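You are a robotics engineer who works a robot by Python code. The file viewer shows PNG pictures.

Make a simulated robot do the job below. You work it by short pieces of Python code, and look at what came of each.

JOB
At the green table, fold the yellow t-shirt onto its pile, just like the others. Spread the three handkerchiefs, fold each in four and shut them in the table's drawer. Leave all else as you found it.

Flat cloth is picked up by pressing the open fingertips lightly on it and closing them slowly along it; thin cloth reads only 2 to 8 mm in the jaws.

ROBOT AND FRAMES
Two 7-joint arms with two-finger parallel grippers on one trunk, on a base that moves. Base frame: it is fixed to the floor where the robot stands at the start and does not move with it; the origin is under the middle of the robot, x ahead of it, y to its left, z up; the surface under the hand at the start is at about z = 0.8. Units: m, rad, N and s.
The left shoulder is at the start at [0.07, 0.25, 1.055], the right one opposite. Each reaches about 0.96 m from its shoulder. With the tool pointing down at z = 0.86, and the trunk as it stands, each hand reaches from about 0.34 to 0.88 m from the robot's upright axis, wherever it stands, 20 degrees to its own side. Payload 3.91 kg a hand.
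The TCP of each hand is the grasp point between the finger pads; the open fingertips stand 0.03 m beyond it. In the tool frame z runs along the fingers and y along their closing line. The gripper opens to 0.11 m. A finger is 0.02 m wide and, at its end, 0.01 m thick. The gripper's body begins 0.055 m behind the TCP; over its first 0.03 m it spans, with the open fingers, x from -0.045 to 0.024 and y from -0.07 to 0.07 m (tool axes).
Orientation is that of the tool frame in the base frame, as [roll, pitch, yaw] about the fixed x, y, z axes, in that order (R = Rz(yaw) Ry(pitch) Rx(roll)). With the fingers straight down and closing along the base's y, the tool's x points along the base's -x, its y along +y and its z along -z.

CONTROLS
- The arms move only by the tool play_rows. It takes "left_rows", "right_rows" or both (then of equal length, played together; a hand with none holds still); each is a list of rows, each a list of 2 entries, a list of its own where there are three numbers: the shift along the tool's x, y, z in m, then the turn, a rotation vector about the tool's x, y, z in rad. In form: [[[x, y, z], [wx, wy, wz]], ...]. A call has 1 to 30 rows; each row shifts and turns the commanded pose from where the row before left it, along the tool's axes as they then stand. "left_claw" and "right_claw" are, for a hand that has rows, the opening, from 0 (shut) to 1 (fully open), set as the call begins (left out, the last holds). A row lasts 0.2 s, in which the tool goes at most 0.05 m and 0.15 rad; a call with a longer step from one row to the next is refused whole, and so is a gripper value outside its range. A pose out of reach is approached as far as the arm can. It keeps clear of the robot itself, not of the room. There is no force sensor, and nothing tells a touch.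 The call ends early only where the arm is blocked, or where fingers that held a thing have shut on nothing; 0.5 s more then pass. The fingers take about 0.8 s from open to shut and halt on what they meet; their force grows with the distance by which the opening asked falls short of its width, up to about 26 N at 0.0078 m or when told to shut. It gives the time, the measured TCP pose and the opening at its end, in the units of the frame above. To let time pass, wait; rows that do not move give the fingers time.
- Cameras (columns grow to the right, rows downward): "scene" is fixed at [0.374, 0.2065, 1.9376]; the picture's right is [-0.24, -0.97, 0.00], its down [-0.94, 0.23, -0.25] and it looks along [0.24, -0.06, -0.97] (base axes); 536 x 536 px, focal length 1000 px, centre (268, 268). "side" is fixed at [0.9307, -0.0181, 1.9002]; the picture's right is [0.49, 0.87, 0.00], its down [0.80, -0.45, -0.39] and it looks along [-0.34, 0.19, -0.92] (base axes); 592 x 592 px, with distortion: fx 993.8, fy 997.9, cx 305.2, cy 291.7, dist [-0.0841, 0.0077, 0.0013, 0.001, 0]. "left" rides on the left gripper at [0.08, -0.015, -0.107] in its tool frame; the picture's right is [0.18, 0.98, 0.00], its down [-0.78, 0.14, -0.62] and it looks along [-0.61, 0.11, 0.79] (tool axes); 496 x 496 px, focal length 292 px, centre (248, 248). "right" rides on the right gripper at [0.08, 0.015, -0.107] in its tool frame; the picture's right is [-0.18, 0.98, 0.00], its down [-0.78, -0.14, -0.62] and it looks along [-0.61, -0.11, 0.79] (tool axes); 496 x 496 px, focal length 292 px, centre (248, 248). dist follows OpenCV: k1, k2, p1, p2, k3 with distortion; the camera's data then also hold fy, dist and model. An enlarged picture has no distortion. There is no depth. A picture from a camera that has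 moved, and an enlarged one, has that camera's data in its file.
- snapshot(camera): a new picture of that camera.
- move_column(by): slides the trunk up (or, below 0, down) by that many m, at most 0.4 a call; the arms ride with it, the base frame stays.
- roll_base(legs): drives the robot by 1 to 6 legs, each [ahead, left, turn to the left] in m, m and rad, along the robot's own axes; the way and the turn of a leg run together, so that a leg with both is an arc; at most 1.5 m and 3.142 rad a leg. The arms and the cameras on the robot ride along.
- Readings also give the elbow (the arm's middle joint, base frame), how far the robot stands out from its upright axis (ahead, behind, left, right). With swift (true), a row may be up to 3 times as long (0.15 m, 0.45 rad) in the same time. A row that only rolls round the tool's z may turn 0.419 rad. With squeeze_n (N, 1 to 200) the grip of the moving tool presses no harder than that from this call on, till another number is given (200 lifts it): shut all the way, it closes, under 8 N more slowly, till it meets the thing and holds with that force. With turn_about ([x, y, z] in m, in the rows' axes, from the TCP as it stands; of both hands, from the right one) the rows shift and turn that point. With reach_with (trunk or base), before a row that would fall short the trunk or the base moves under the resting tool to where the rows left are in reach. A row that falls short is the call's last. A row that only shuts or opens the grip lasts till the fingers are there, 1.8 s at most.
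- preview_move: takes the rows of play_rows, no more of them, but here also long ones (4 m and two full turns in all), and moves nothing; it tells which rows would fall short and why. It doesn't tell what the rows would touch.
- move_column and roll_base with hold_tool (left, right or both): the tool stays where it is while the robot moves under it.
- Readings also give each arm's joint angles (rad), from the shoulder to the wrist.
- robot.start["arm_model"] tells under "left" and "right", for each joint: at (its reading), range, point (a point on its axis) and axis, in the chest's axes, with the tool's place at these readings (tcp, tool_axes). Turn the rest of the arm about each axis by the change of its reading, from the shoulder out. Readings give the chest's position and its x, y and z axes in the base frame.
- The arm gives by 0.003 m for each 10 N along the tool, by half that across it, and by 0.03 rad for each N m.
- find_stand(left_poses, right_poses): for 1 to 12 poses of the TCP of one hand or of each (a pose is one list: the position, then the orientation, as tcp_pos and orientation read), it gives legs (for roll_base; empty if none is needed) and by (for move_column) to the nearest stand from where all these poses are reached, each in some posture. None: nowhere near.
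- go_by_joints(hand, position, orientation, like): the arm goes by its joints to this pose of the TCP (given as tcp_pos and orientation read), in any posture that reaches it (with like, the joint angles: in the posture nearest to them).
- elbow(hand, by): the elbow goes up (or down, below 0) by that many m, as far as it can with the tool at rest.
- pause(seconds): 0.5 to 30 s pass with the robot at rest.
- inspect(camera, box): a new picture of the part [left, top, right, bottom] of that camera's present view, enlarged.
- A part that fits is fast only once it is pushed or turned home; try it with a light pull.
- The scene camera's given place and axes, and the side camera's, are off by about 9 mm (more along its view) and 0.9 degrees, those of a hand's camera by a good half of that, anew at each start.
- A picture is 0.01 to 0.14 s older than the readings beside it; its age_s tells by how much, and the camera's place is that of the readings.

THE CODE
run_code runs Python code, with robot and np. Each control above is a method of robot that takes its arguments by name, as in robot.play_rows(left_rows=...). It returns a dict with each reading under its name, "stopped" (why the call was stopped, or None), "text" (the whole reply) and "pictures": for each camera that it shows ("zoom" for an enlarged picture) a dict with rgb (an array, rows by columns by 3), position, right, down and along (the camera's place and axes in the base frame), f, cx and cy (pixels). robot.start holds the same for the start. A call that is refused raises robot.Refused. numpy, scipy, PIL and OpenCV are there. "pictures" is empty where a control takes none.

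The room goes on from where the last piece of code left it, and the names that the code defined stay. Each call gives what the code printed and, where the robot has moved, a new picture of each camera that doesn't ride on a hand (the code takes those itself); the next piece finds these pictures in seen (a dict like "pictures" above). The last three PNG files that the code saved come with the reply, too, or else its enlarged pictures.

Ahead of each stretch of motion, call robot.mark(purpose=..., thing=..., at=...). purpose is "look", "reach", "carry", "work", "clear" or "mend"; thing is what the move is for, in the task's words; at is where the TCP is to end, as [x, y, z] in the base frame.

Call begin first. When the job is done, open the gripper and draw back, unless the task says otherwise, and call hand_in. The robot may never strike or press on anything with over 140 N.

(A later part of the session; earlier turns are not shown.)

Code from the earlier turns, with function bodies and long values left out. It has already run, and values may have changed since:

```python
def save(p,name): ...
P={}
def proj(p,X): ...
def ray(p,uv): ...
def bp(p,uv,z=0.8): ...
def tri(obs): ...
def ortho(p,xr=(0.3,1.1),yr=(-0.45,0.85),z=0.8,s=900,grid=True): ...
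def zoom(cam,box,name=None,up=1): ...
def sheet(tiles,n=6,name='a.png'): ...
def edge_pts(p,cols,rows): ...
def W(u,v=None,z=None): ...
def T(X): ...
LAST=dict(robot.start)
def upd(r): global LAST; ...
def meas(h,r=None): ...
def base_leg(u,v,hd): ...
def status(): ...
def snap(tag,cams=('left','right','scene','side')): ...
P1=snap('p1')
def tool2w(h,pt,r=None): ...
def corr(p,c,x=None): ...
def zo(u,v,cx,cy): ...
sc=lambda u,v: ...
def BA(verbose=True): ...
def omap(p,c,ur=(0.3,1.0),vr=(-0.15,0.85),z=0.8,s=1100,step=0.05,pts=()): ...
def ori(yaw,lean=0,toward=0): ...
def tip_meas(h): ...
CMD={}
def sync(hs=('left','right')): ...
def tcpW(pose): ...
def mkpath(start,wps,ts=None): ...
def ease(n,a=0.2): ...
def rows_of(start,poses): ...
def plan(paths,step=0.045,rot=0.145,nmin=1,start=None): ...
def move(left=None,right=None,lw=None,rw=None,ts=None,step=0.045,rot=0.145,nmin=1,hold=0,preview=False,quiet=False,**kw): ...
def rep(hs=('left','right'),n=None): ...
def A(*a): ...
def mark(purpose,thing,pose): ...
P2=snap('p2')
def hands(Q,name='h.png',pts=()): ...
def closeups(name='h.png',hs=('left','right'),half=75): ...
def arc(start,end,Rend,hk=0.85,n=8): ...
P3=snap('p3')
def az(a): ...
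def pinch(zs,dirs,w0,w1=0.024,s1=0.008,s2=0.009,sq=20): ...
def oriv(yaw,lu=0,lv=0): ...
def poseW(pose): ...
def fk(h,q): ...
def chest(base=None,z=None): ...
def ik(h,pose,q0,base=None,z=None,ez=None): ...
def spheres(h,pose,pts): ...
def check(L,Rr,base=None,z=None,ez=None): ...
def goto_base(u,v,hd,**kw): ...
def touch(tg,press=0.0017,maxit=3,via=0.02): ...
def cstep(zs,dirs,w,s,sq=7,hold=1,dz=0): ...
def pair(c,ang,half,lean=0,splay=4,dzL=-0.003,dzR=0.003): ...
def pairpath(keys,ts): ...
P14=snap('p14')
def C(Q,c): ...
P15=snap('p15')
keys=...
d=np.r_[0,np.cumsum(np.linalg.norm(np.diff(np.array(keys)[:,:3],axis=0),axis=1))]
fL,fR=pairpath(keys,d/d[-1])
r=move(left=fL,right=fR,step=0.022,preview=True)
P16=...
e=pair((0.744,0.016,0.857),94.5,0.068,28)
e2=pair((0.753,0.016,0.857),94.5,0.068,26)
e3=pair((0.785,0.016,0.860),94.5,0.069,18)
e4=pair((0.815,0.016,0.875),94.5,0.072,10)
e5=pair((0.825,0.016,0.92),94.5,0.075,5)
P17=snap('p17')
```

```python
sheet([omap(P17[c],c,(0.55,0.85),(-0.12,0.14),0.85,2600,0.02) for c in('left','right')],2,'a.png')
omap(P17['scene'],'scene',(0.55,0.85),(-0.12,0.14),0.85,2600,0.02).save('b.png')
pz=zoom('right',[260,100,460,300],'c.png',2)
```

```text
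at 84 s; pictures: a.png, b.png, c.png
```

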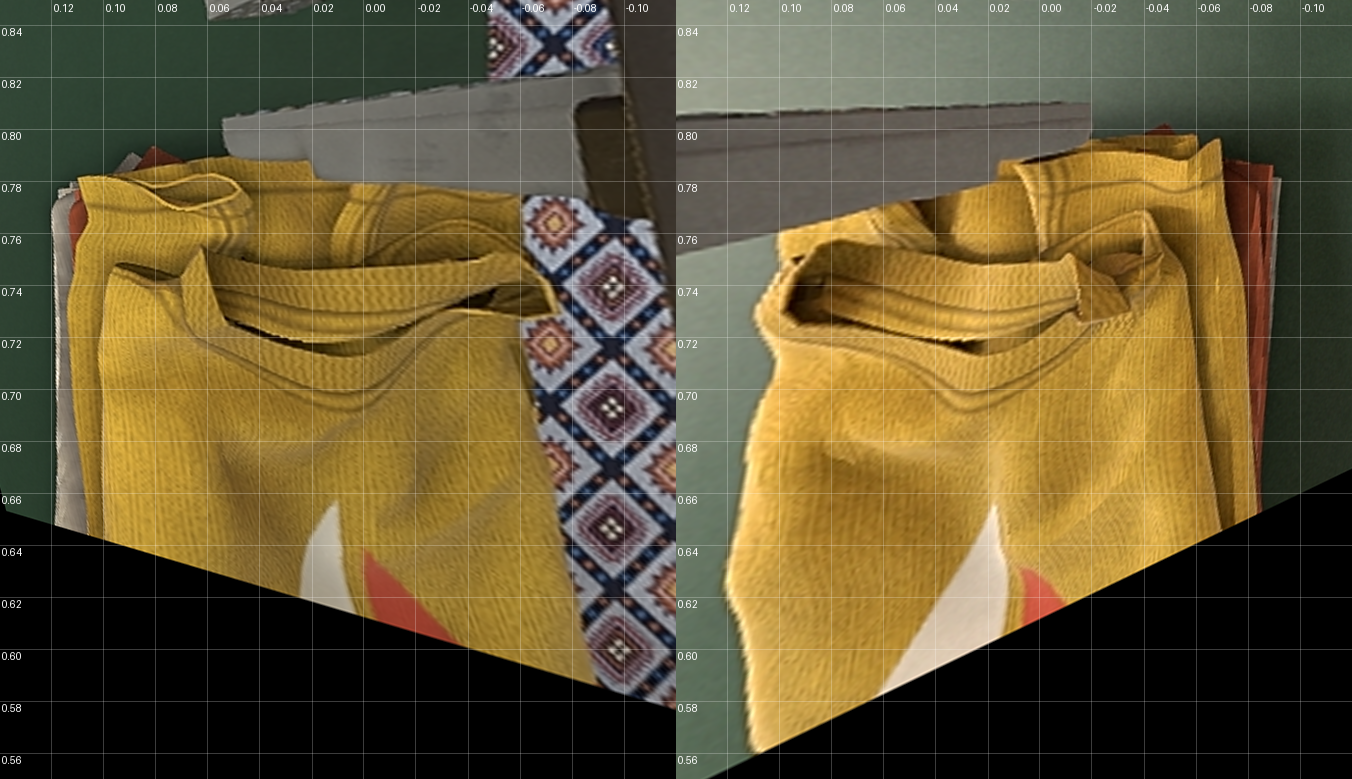

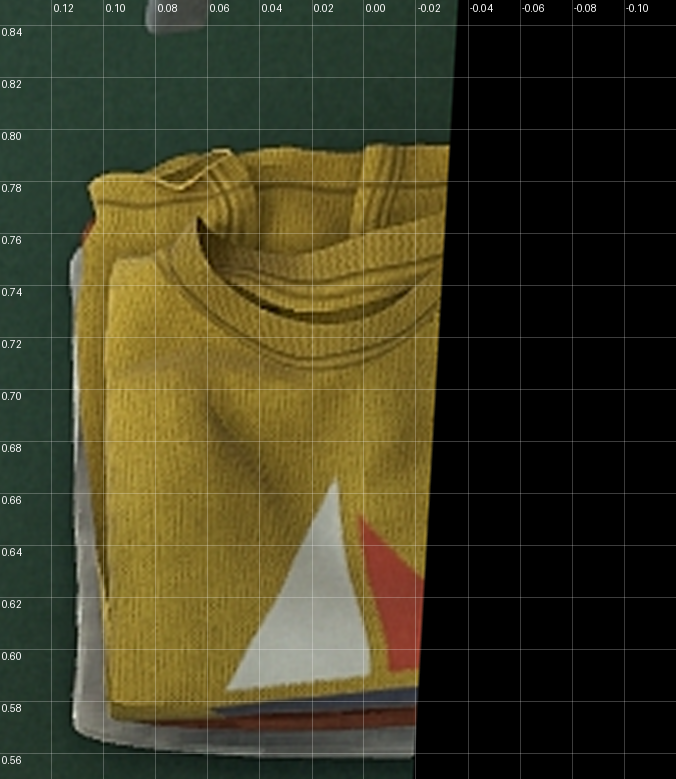

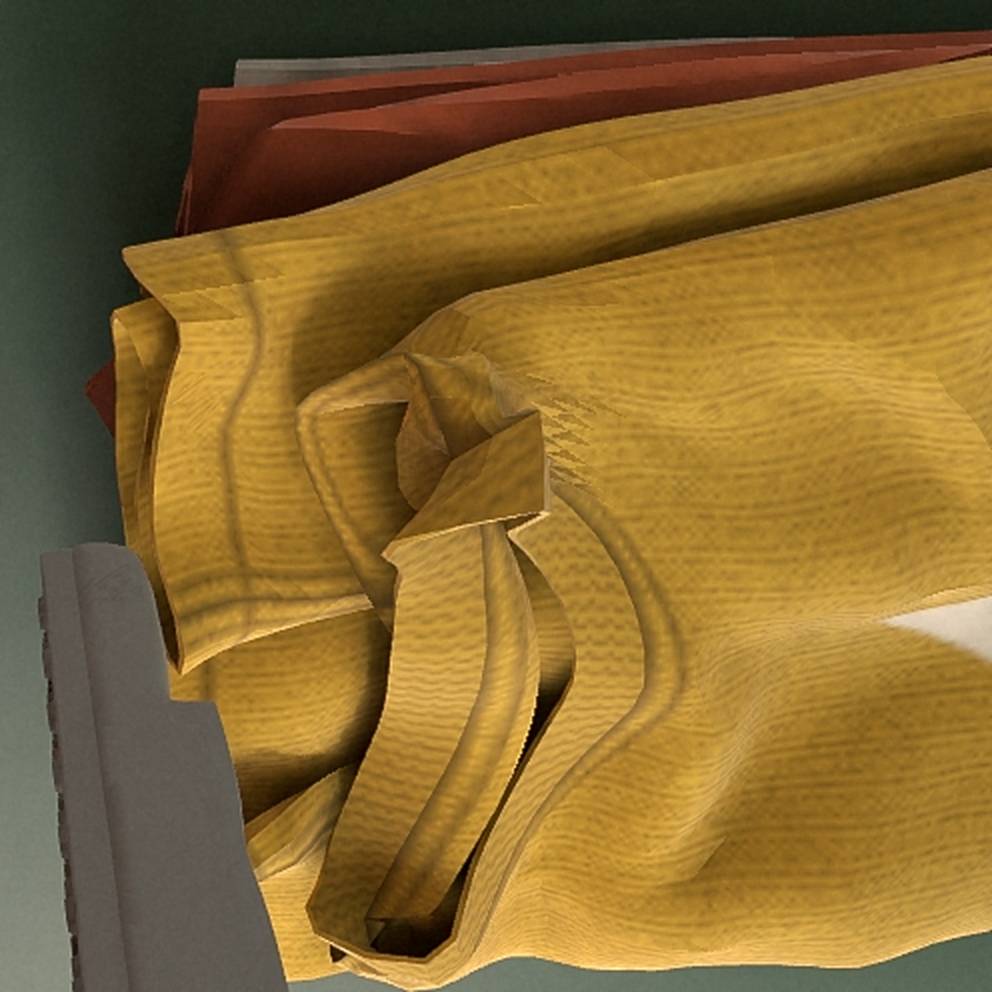

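```python
def trio(Q,z,obs):
    X,e=tri([(C(Q,c),proj(C(Q,c),W(u,v,z))) for c,(u,v) in obs.items()]); return T(X).round(4),np.round(e,4)
print('Ltip',trio(P17,0.85,{'left':(0.754,0.062),'scene':(0.766,0.064)}),trio(P17,0.85,{'left':(0.754,0.062),'right':(0.752,0.095)}))
print('Rtip',trio(P17,0.85,{'left':(0.729,-0.075),'right':(0.726,-0.014)}))
print('Rback',trio(P17,0.85,{'left':(0.752,-0.053),'right':(0.752,-0.013)}))
print('neckV',trio(P17,0.85,{'left':(0.693,0.005),'right':(0.692,0.028),'scene':(0.708,0.017)}))
print('sail',trio(P17,0.85,{'left':(0.657,0.010),'right':(0.656,0.017),'scene':(0.666,0.010)}))
print('Lsh',trio(P17,0.85,{'left':(0.748,0.096),'scene':(0.75,0.096)}))
print('hemL',trio(P17,0.85,{'left':(0.782,0.109),'scene':(0.779,0.105)}))
pz=zoom('left',[60,110,240,290],'a.png',2)
pz=zoom('side',[10,500,170,592],'b.png',1.5)
```

```text
Ltip (array([0.7587, 0.0688, 0.8644]), array([0.0019, 0.0019])) (array([0.7591, 0.0728, 0.8677]), array([0.0002, 0.0002]))
Rtip (array([ 0.7418, -0.0352,  0.8801]), array([0.0005, 0.0005]))
Rback (array([ 0.7592, -0.0275,  0.8707]), array([0.0012, 0.0012]))
neckV (array([0.7017, 0.0182, 0.8631]), array([0.0011, 0.002 , 0.0025]))
sail (array([0.662 , 0.0127, 0.8559]), array([0.0022, 0.0011, 0.0022]))
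Lsh (array([0.7488, 0.0968, 0.8525]), array([0.0003, 0.0003]))
hemL (array([0.7814, 0.1051, 0.8431]), array([0.0014, 0.0014]))
at 84 s; pictures: a.png, b.png
```

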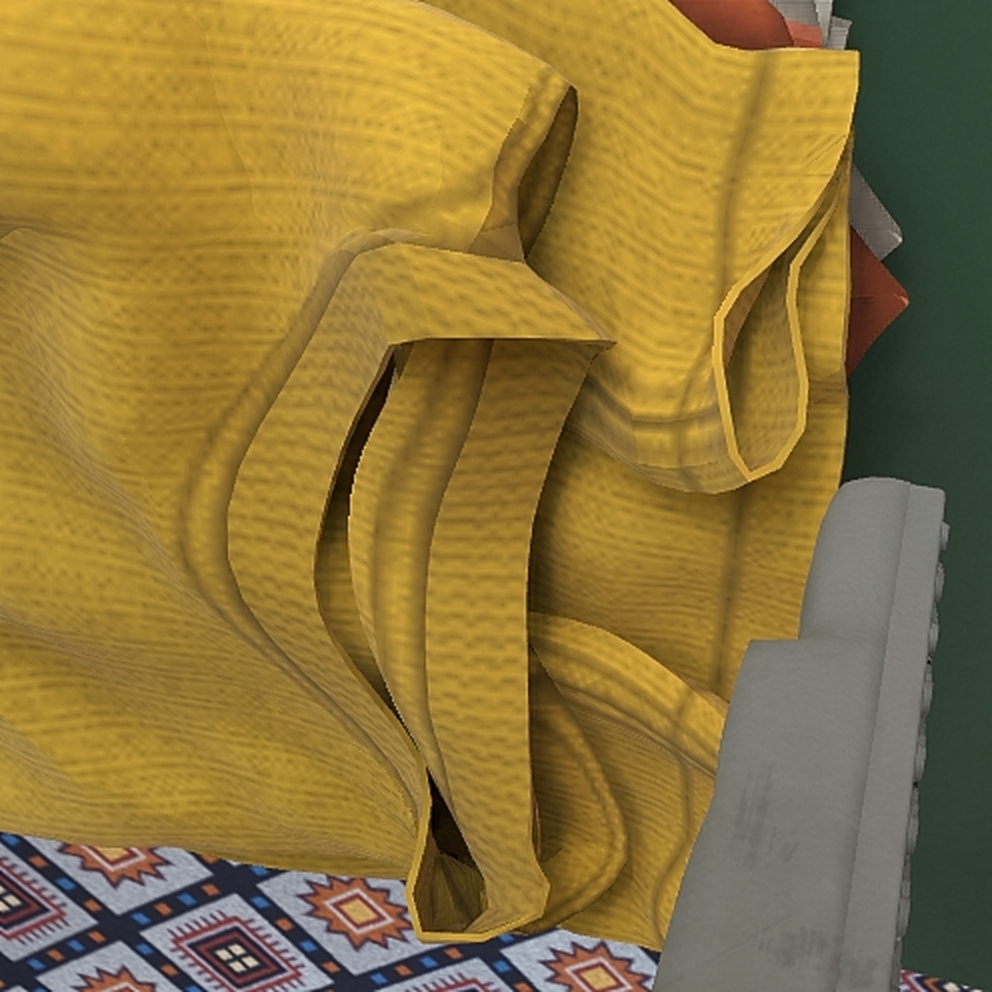

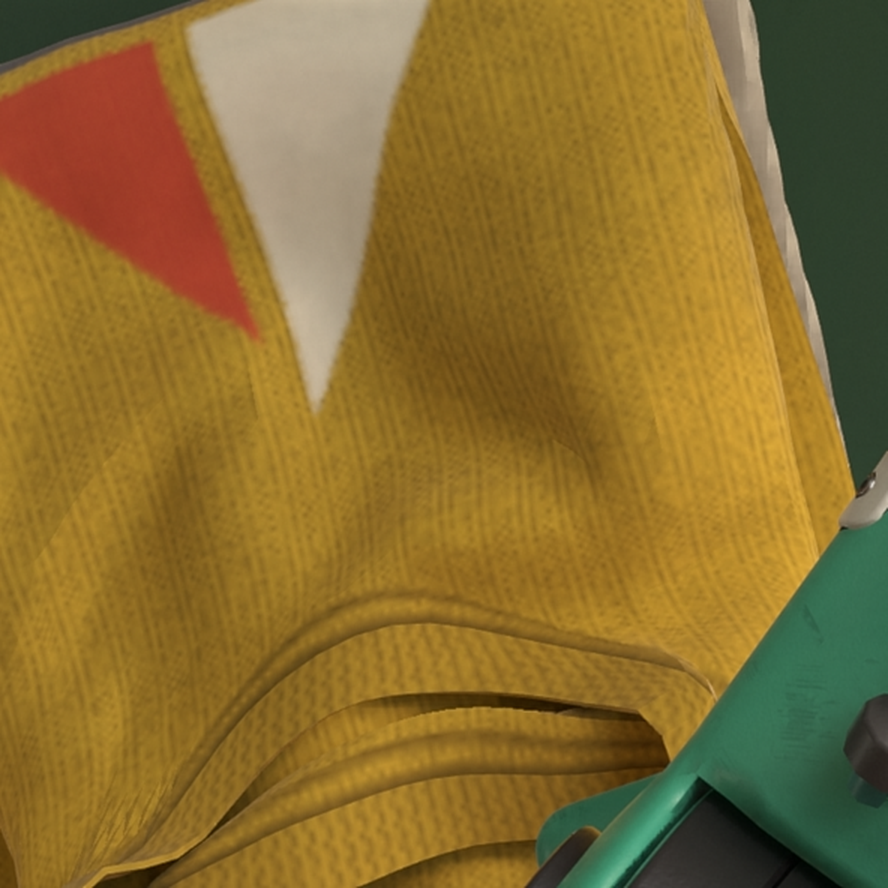

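```python
gL=(A(0.746,0.073,0.856),oriv(-90,8,10)); gR=(A(0.751,-0.035,0.865),oriv(90,8,-10))
check([gL,(A(0.79,0.073,0.856),oriv(-90,22,10))],[gR,(A(0.795,-0.036,0.862),oriv(90,20,-10))],ez=0.03)
mark('mend','yellow t-shirt',gL)
move(left=[(A(0.765,0.077,0.905),gL[1]),(gL[0]+A(0,0,0.022),gL[1])],right=[(A(0.772,-0.04,0.914),gR[1]),(gR[0]+A(0,0,0.022),gR[1])],lw=0.044,rw=0.044,step=0.025)
P18=snap('p18'); closeups(half=90)
pz=zoom('scene',[416,70,536,190],'b.png',1.5)
```

```text
[0.746 0.073 0.856] clr 0.051 15 15 err 0.000 0.000 [ 1.6  0.3 -1.7  1.3  1.9 -1.5 -0.5] [ 1.6  0.4 -1.6  1.2  1.9 -1.5 -0.8]
[0.79  0.073 0.856] clr 0.051 15 15 err 0.000 0.000 [ 1.6  0.1 -1.8  0.8  2.2 -1.7 -0.8] [ 1.7  0.1 -1.8  0.7  2.1 -1.7 -1.1]
left tip [0.746  0.0731 0.8781] err mm [-0.   0.1  0.1] rot [0.2 0.  0.2] w 0.0437 q [ 1.72  0.34 -1.7   1.3   1.94 -1.45 -0.54]
right tip [ 0.7504 -0.034   0.8871] err mm [-0.6  1.   0.1] rot [ 0.  -0.2  0.1] w 0.0435 q [ 1.7   0.37 -1.66  1.24  1.92 -1.55 -0.81]
rows 5 t 85.2 chest z 1.0533
at 85 s; pictures: scene, side, h.png, b.png
```

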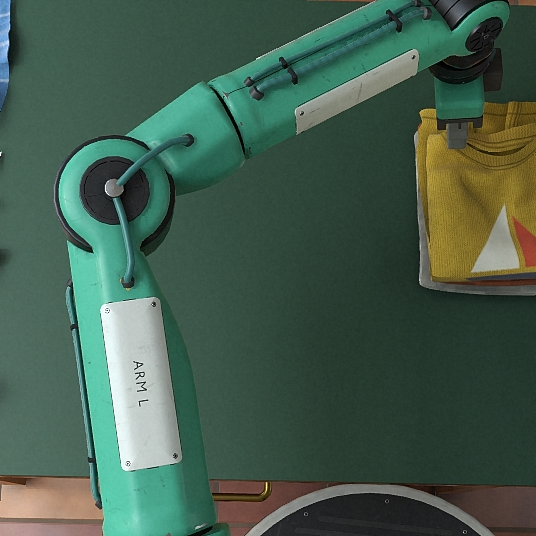

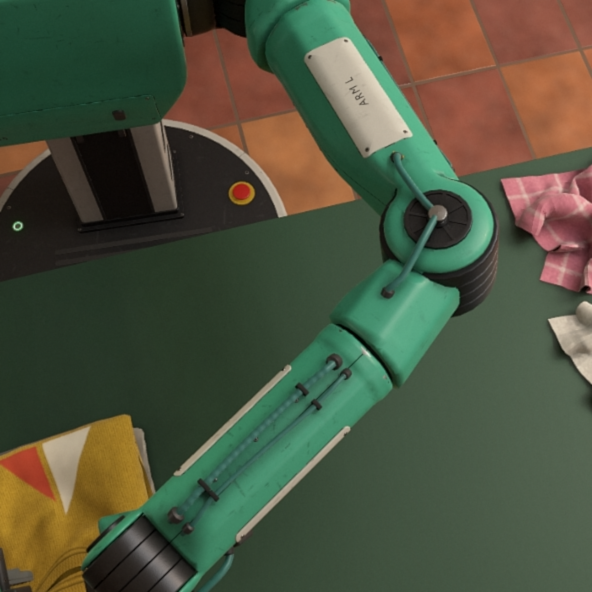

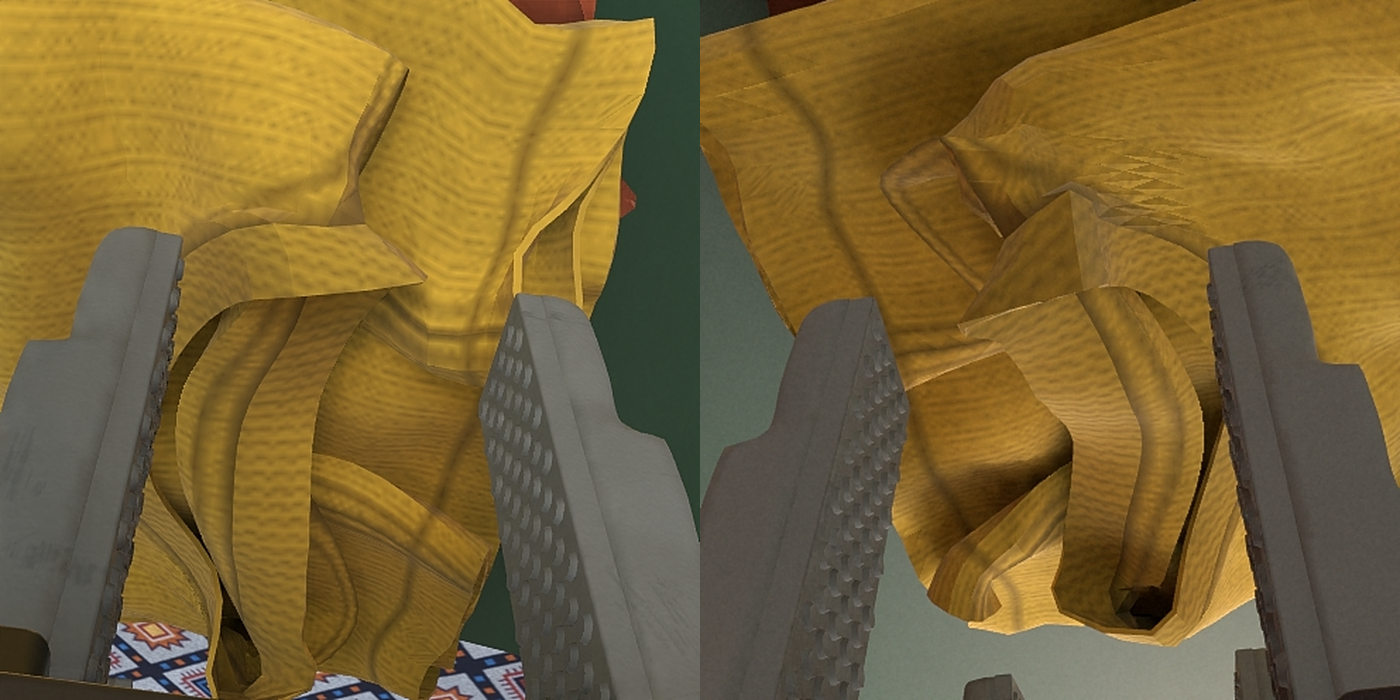

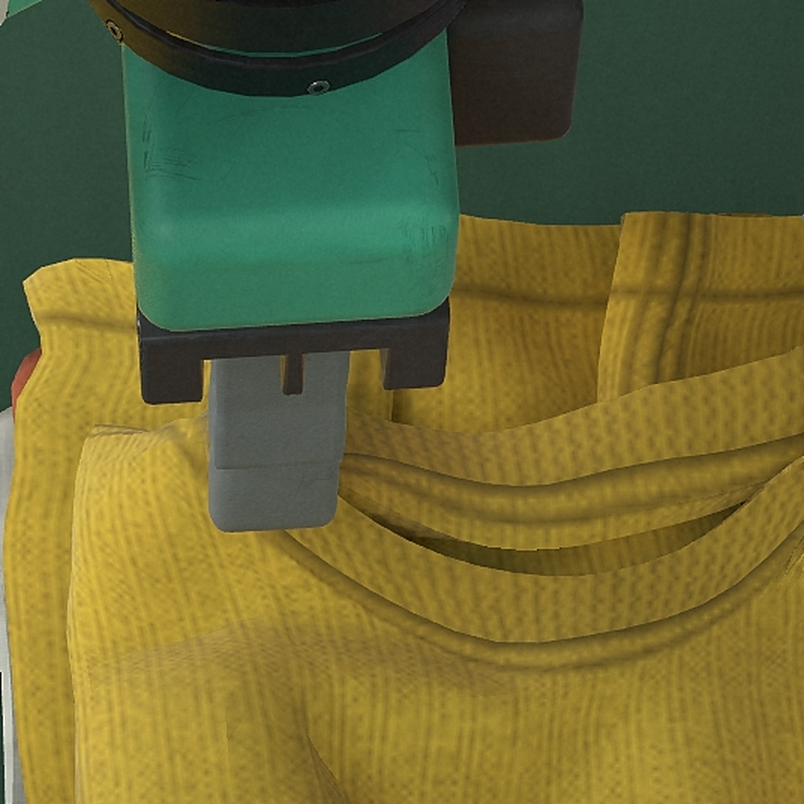

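```python
gL=(A(0.743,0.074,0.855),gL[1]); gR=(A(0.749,-0.036,0.863),gR[1])
move(left=[gL],right=[gR],step=0.015)
move(left=[(gL[0]+A(0.002,0,0),None)],right=[(gR[0]+A(0.002,0,0),None)],lw=0,rw=0,hold=3,squeeze_n=15)
closeups('a.png',half=90)
if min(LAST['left_grip_width'],LAST['right_grip_width'])>0.001:
    eL=(A(0.778,0.075,0.857),oriv(-90,22,10)); eR=(A(0.786,-0.039,0.864),oriv(90,20,-10))
    mark('mend','yellow t-shirt',eL)
    move(left=[((CMD['left'][0]+eL[0])/2+A(0,0,0.008),oriv(-90,15,10)),eL],right=[((CMD['right'][0]+eR[0])/2+A(0,0,0.008),oriv(90,14,-10)),eR],step=0.015)
    P19=snap('p19'); hands(P19)
    omap(P19['scene'],'scene',(0.55,0.85),(-0.12,0.14),0.85,2600,0.02).save('b.png')
```

```text
left tip [0.7433 0.0746 0.8553] err mm [0.3 0.6 0.3] rot [0.2 0.  0.2] w 0.0437 q [ 1.7   0.34 -1.73  1.32  1.92 -1.41 -0.54]
right tip [ 0.7488 -0.035   0.8632] err mm [-0.2  1.   0.2] rot [ 0.1 -0.1  0.1] w 0.0435 q [ 1.67  0.38 -1.67  1.25  1.9  -1.52 -0.81]
rows 2 t 86.0 chest z 1.0541
left tip [0.7452 0.0746 0.8558] err mm [0.2 0.6 0.8] rot [-0.1 -0.   0.2] w 0.0137 q [ 1.7   0.34 -1.73  1.31  1.92 -1.41 -0.54]
right tip [ 0.7506 -0.0354  0.8632] err mm [-0.4  0.6  0.2] rot [0.1 0.1 0.1] w 0.0137 q [ 1.67  0.37 -1.67  1.24  1.9  -1.52 -0.82]
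rows 4 t 87.5 chest z 1.054
left tip [0.7783 0.0752 0.8578] err mm [0.3 0.2 0.8] rot [-0.2 -0.   0.2] w 0.0023 q [ 1.63  0.18 -1.68  0.88  2.08 -1.67 -0.77]
right tip [ 0.7857 -0.038   0.864 ] err mm [-0.3  1.  -0. ] rot [0.  0.  0.1] w 0.0034 q [ 1.64  0.17 -1.69  0.78  2.02 -1.76 -1.04]
rows 4 t 89.4 chest z 1.052
at 90 s; pictures: scene, side, a.png, h.png, b.png
```

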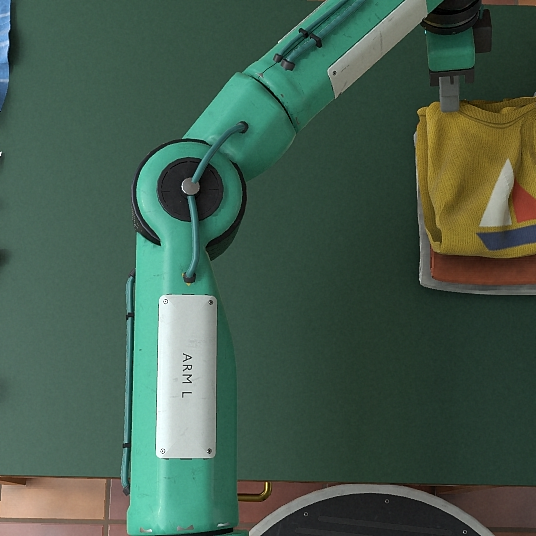

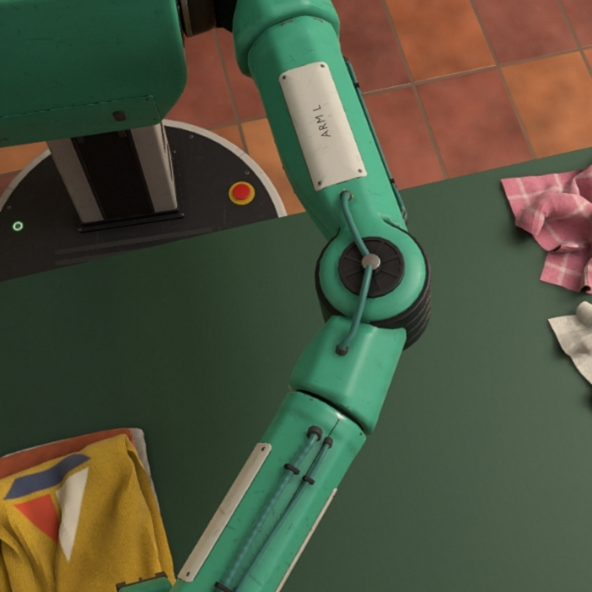

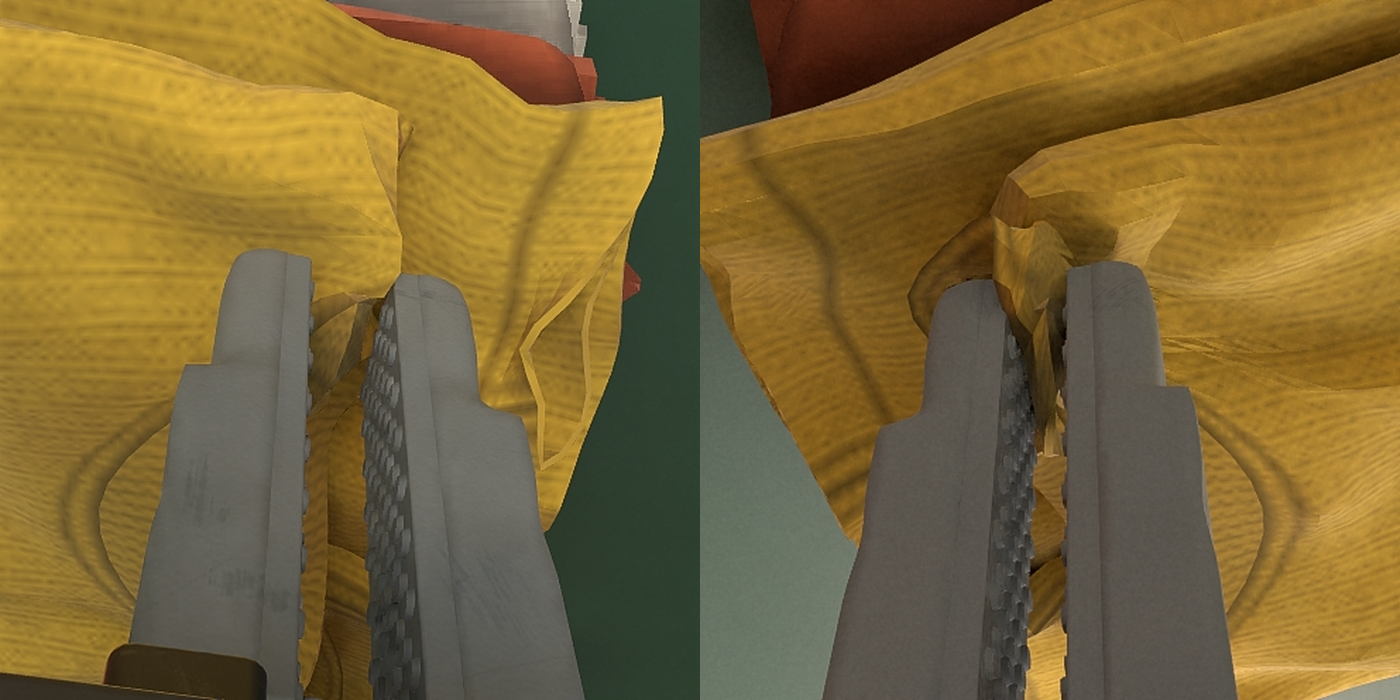

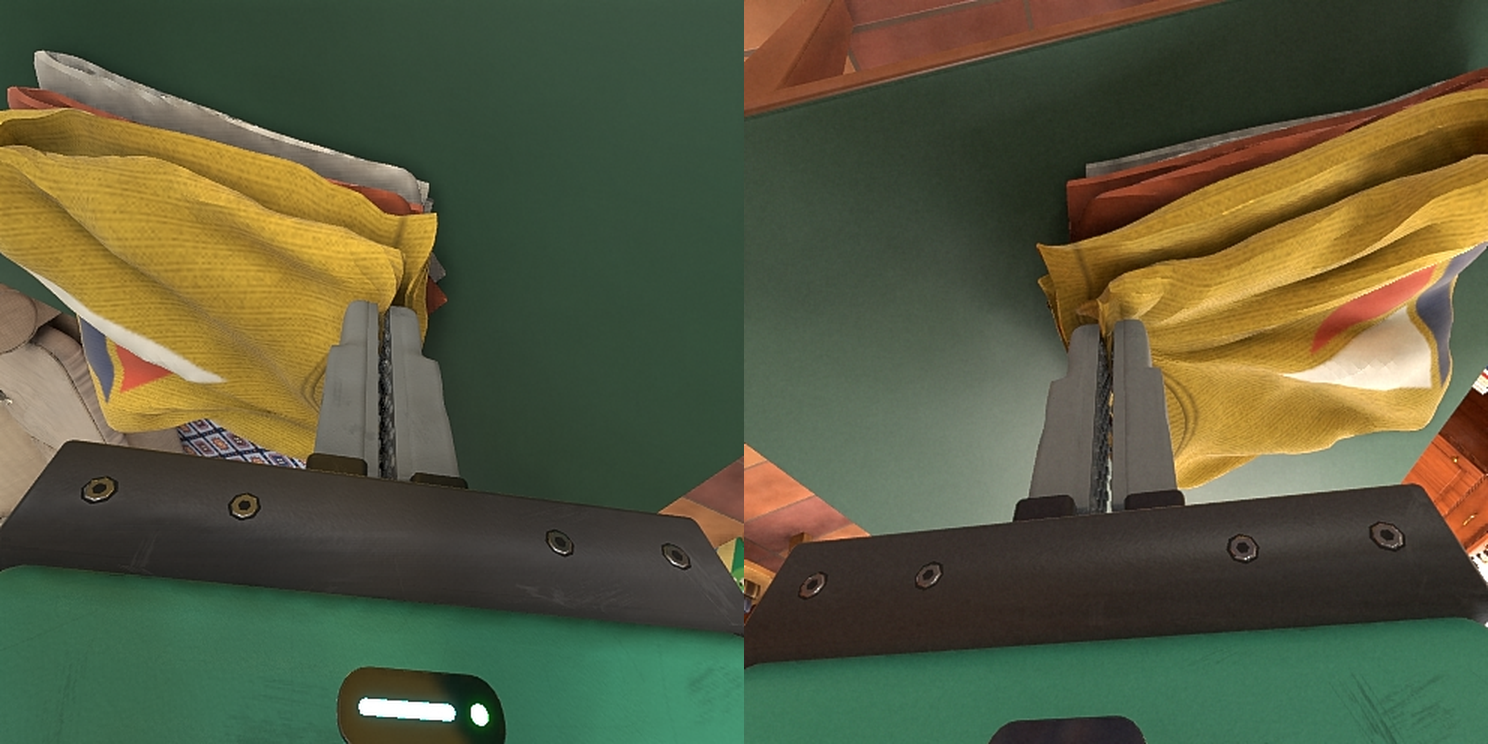

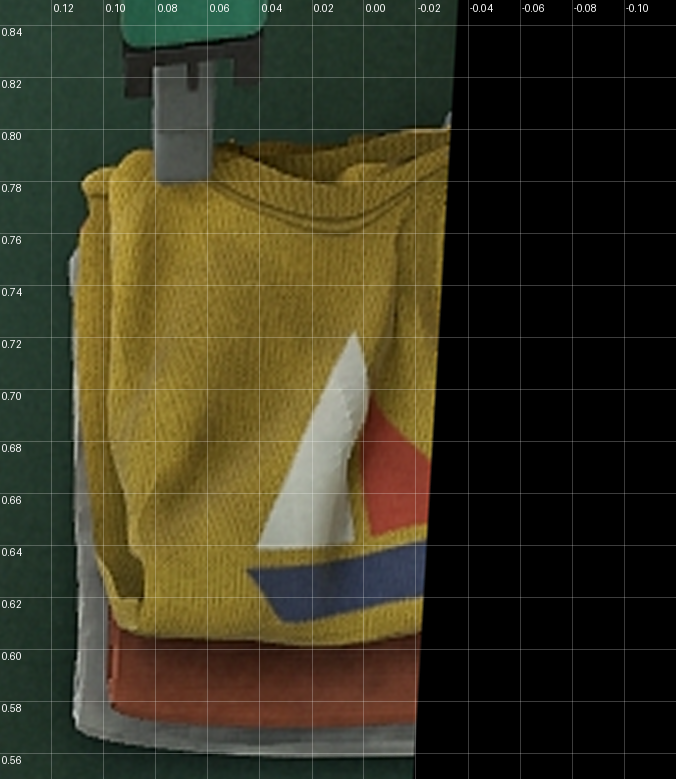

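```python
eL=(A(0.728,0.075,0.905),oriv(-90,15,10)); eR=(A(0.734,-0.039,0.912),oriv(90,15,-10))
mark('mend','yellow t-shirt',eL)
move(left=[(A(0.765,0.075,0.885),oriv(-90,19,10)),eL],right=[(A(0.772,-0.039,0.892),oriv(90,18,-10)),eR],step=0.015)
P20=snap('p20'); hands(P20)
pz=zoom('scene',[396,90,536,300],'b.png',1.7)
```

```text
left tip [0.728  0.0755 0.9052] err mm [-0.   0.5  0.2] rot [-0.1  0.1  0.1] w 0.0023 q [ 1.74  0.33 -1.69  1.26  2.06 -1.55 -0.56]
right tip [ 0.7334 -0.0385  0.9118] err mm [-0.6  0.5 -0.2] rot [-0.1 -0.   0.2] w 0.0032 q [ 1.72  0.35 -1.64  1.18  2.   -1.68 -0.82]
rows 7 t 91.7 chest z 1.0544
at 93 s; pictures: scene, side, h.png, b.png
```

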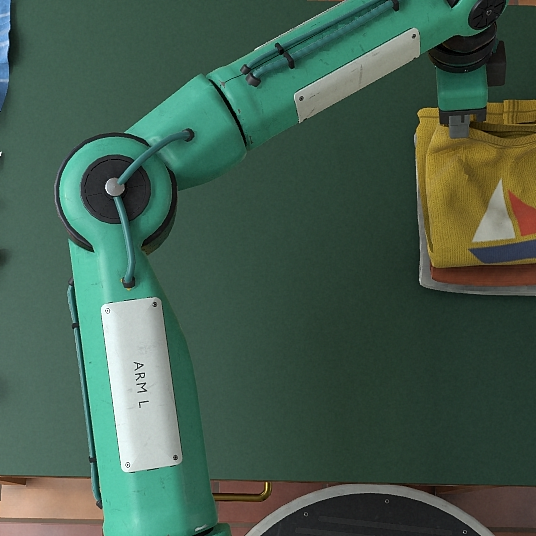

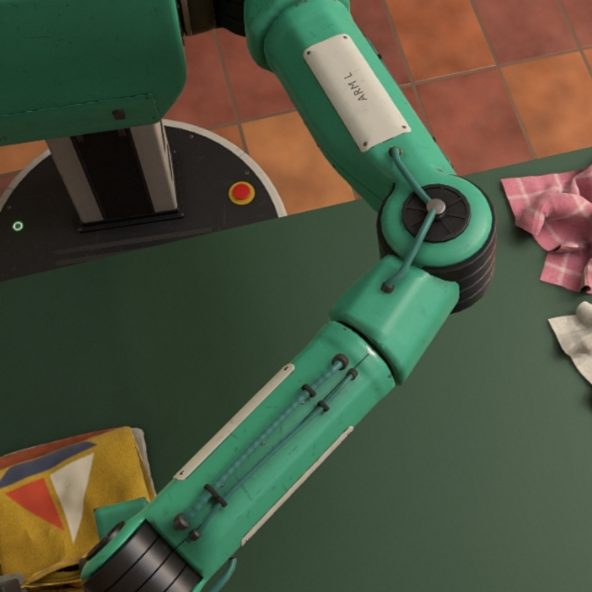

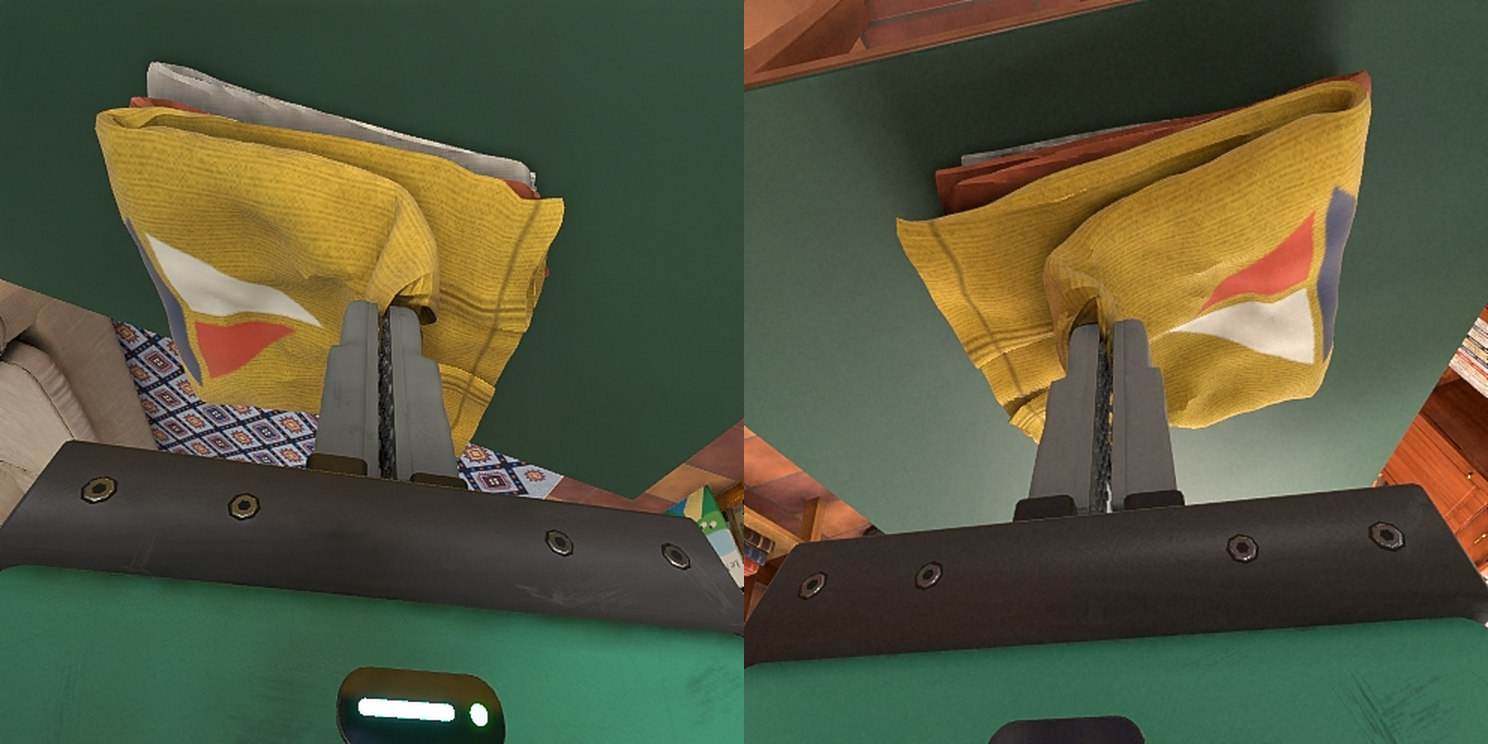

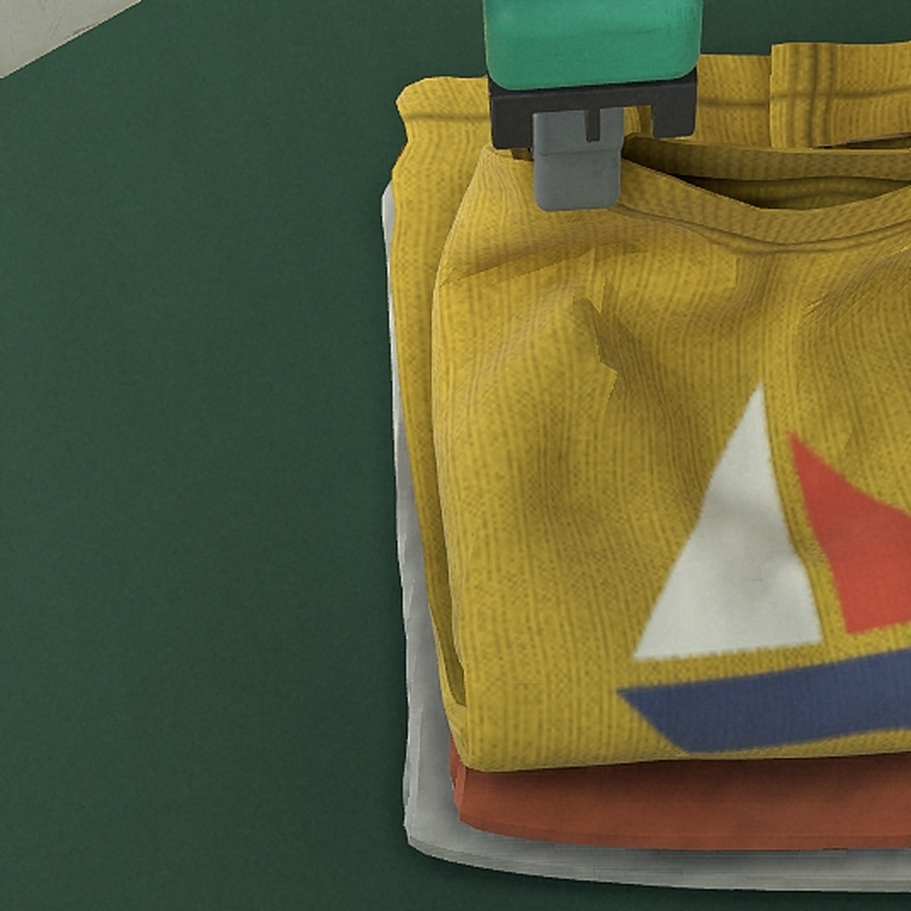

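```python
eL=(A(0.755,0.075,0.858),oriv(-90,28,10)); eR=(A(0.762,-0.039,0.865),oriv(90,26,-10))
mark('mend','yellow t-shirt',eL)
move(left=[(A(0.747,0.075,0.882),oriv(-90,22,10)),eL],right=[(A(0.754,-0.039,0.889),oriv(90,21,-10)),eR],step=0.015)
mark('clear','yellow t-shirt',(A(0.82,0.085,0.92),eL[1]))
move(left=[(eL[0]+A(0.008,0,0.002),None)],right=[(eR[0]+A(0.008,0,0.002),None)],lw=0.022,rw=0.022,hold=1,quiet=True)
move(left=[(A(0.788,0.076,0.864),oriv(-90,20,10)),(A(0.812,0.08,0.885),oriv(-90,12,8)),(A(0.81,0.095,0.94),oriv(-90,5,5))],right=[(A(0.795,-0.04,0.871),oriv(90,18,-10)),(A(0.819,-0.044,0.892),oriv(90,11,-8)),(A(0.815,-0.055,0.945),oriv(90,5,-5))],step=0.02)
P21=snap('p21'); hands(P21)
pz=zoom('scene',[396,90,536,300],'b.png',1.7)
sheet([omap(P21[c],c,(0.55,0.85),(-0.12,0.14),0.85,2600,0.02) for c in('left','right')],2,'a.png')
```

```text
left tip [0.755  0.0754 0.8585] err mm [-0.   0.4  0.5] rot [-0.1  0.   0.1] w 0.0023 q [ 1.61  0.19 -1.67  0.89  2.13 -1.73 -0.75]
right tip [ 0.7613 -0.0381  0.8652] err mm [-0.7  0.9  0.2] rot [ 0.1 -0.  -0.2] w 0.0032 q [ 1.63  0.18 -1.68  0.8   2.07 -1.83 -1.  ]
rows 5 t 95.3 chest z 1.0536
left tip [0.8102 0.0964 0.9403] err mm [0.2 1.4 0.3] rot [0.2 0.1 0.1] w 0.0225 q [ 1.82  0.23 -1.74  1.01  1.95 -1.59 -0.7 ]
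right tip [ 0.8148 -0.0544  0.9445] err mm [-0.2  0.6 -0.5] rot [-0.  -0.1  0.1] w 0.0223 q [ 1.8   0.22 -1.71  0.91  1.92 -1.66 -0.99]
rows 8 t 98.5 chest z 1.0533
at 98 s; pictures: scene, side, h.png, b.png, a.png
```

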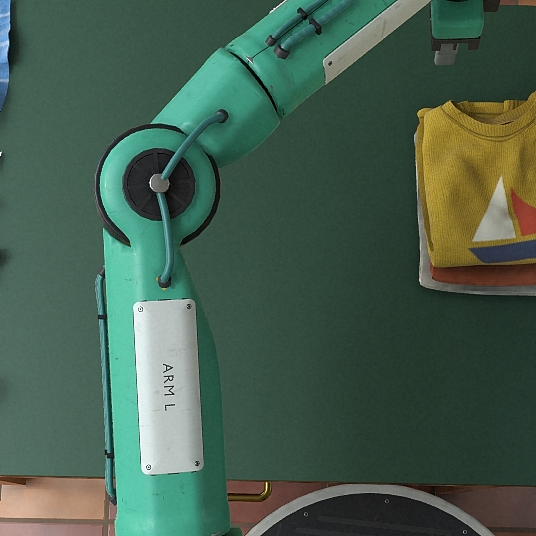

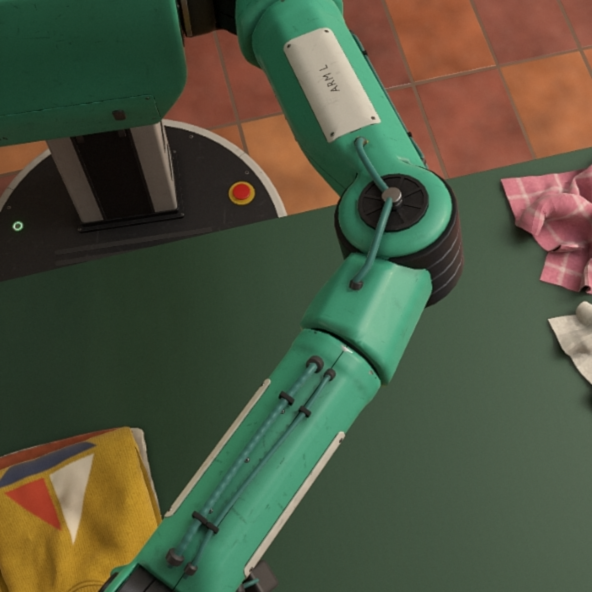

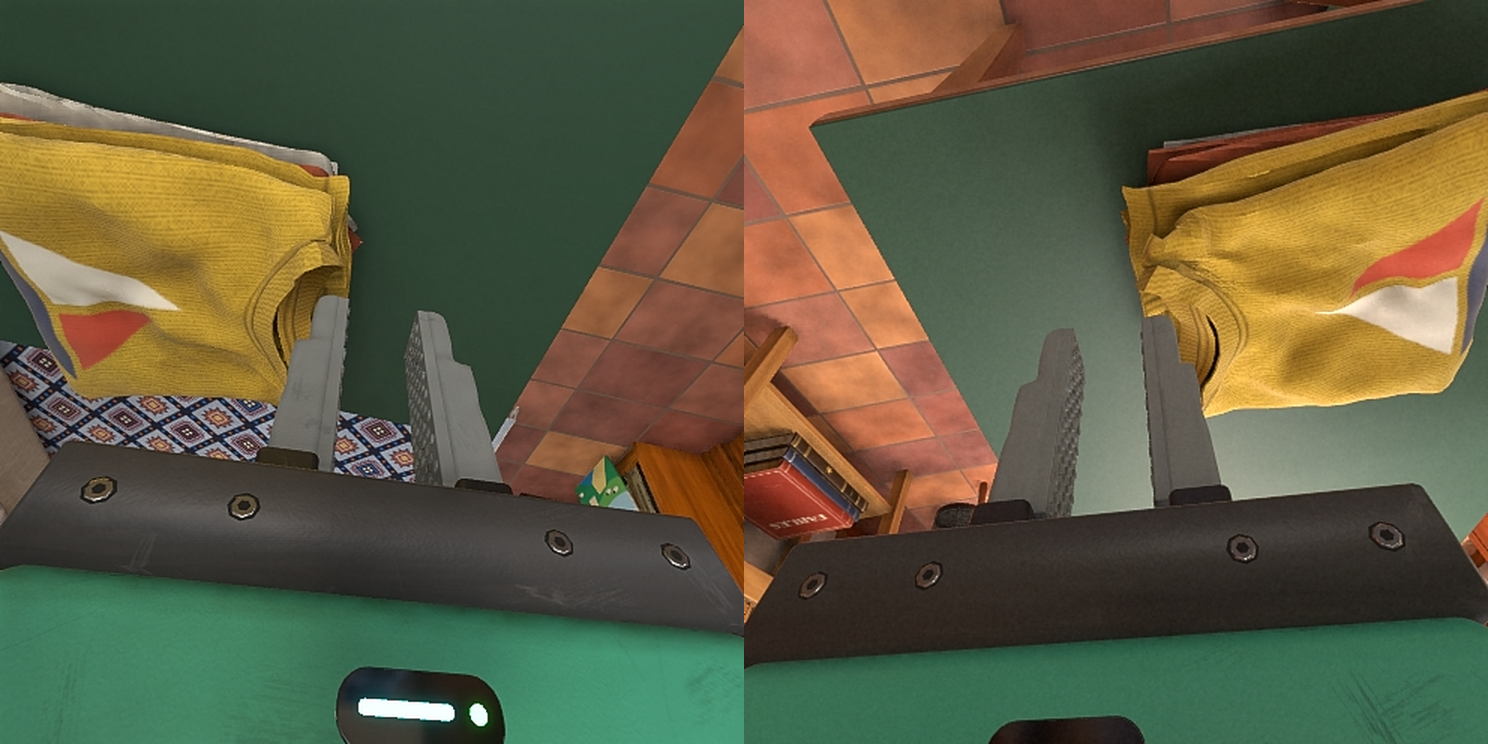

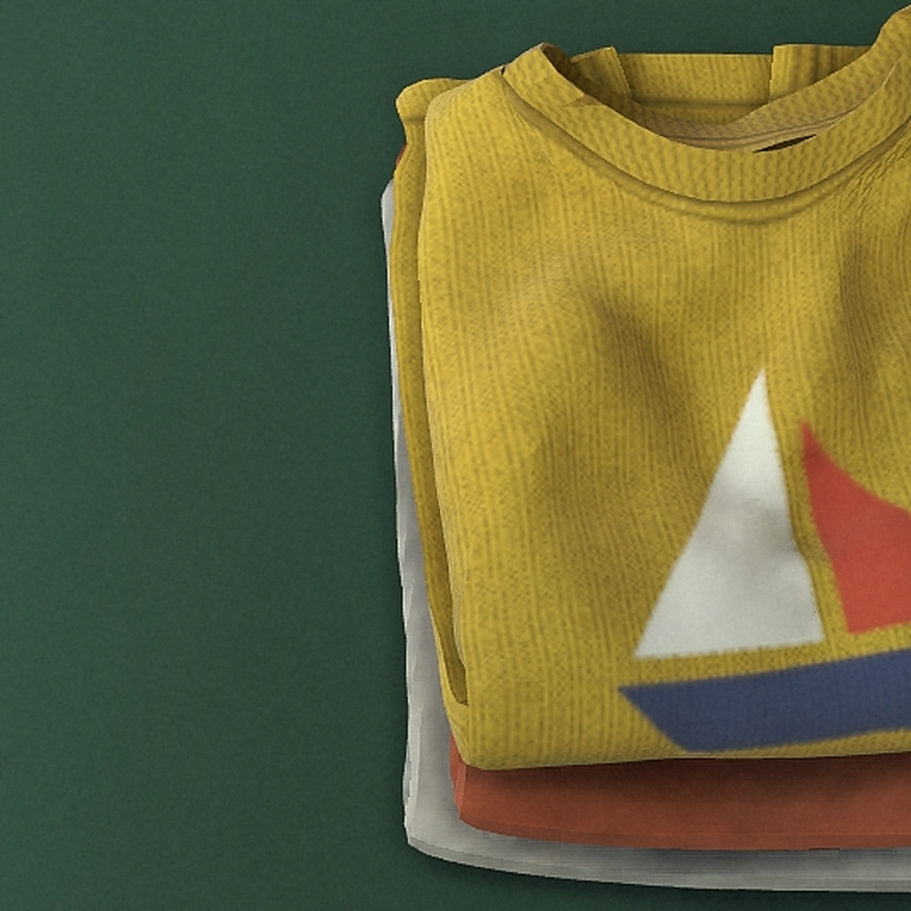

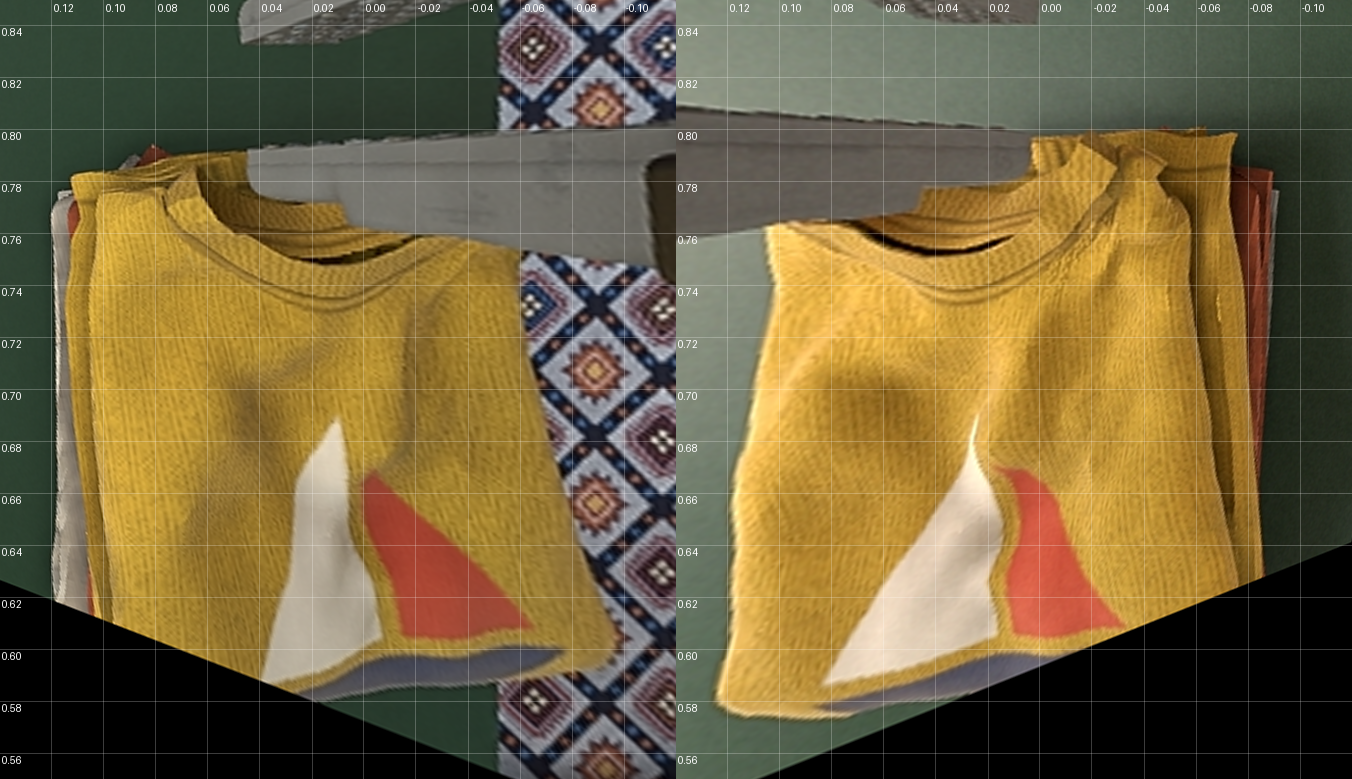

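```python
tl=[]
for Q,c in [(P,'left'),(P1,'left'),(P14,'right'),(P15,'right'),(P2,'left'),(P3,'right'),(P16,'right'),(P16,'left'),(P15,'left')]:
    tl.append(omap(Q[c],c,(-1.3,1.5),(-1.0,2.0),0.0,150,0.5))
sheet(tl,3,'a.png')
```

```text
at 98 s; pictures: a.png
```

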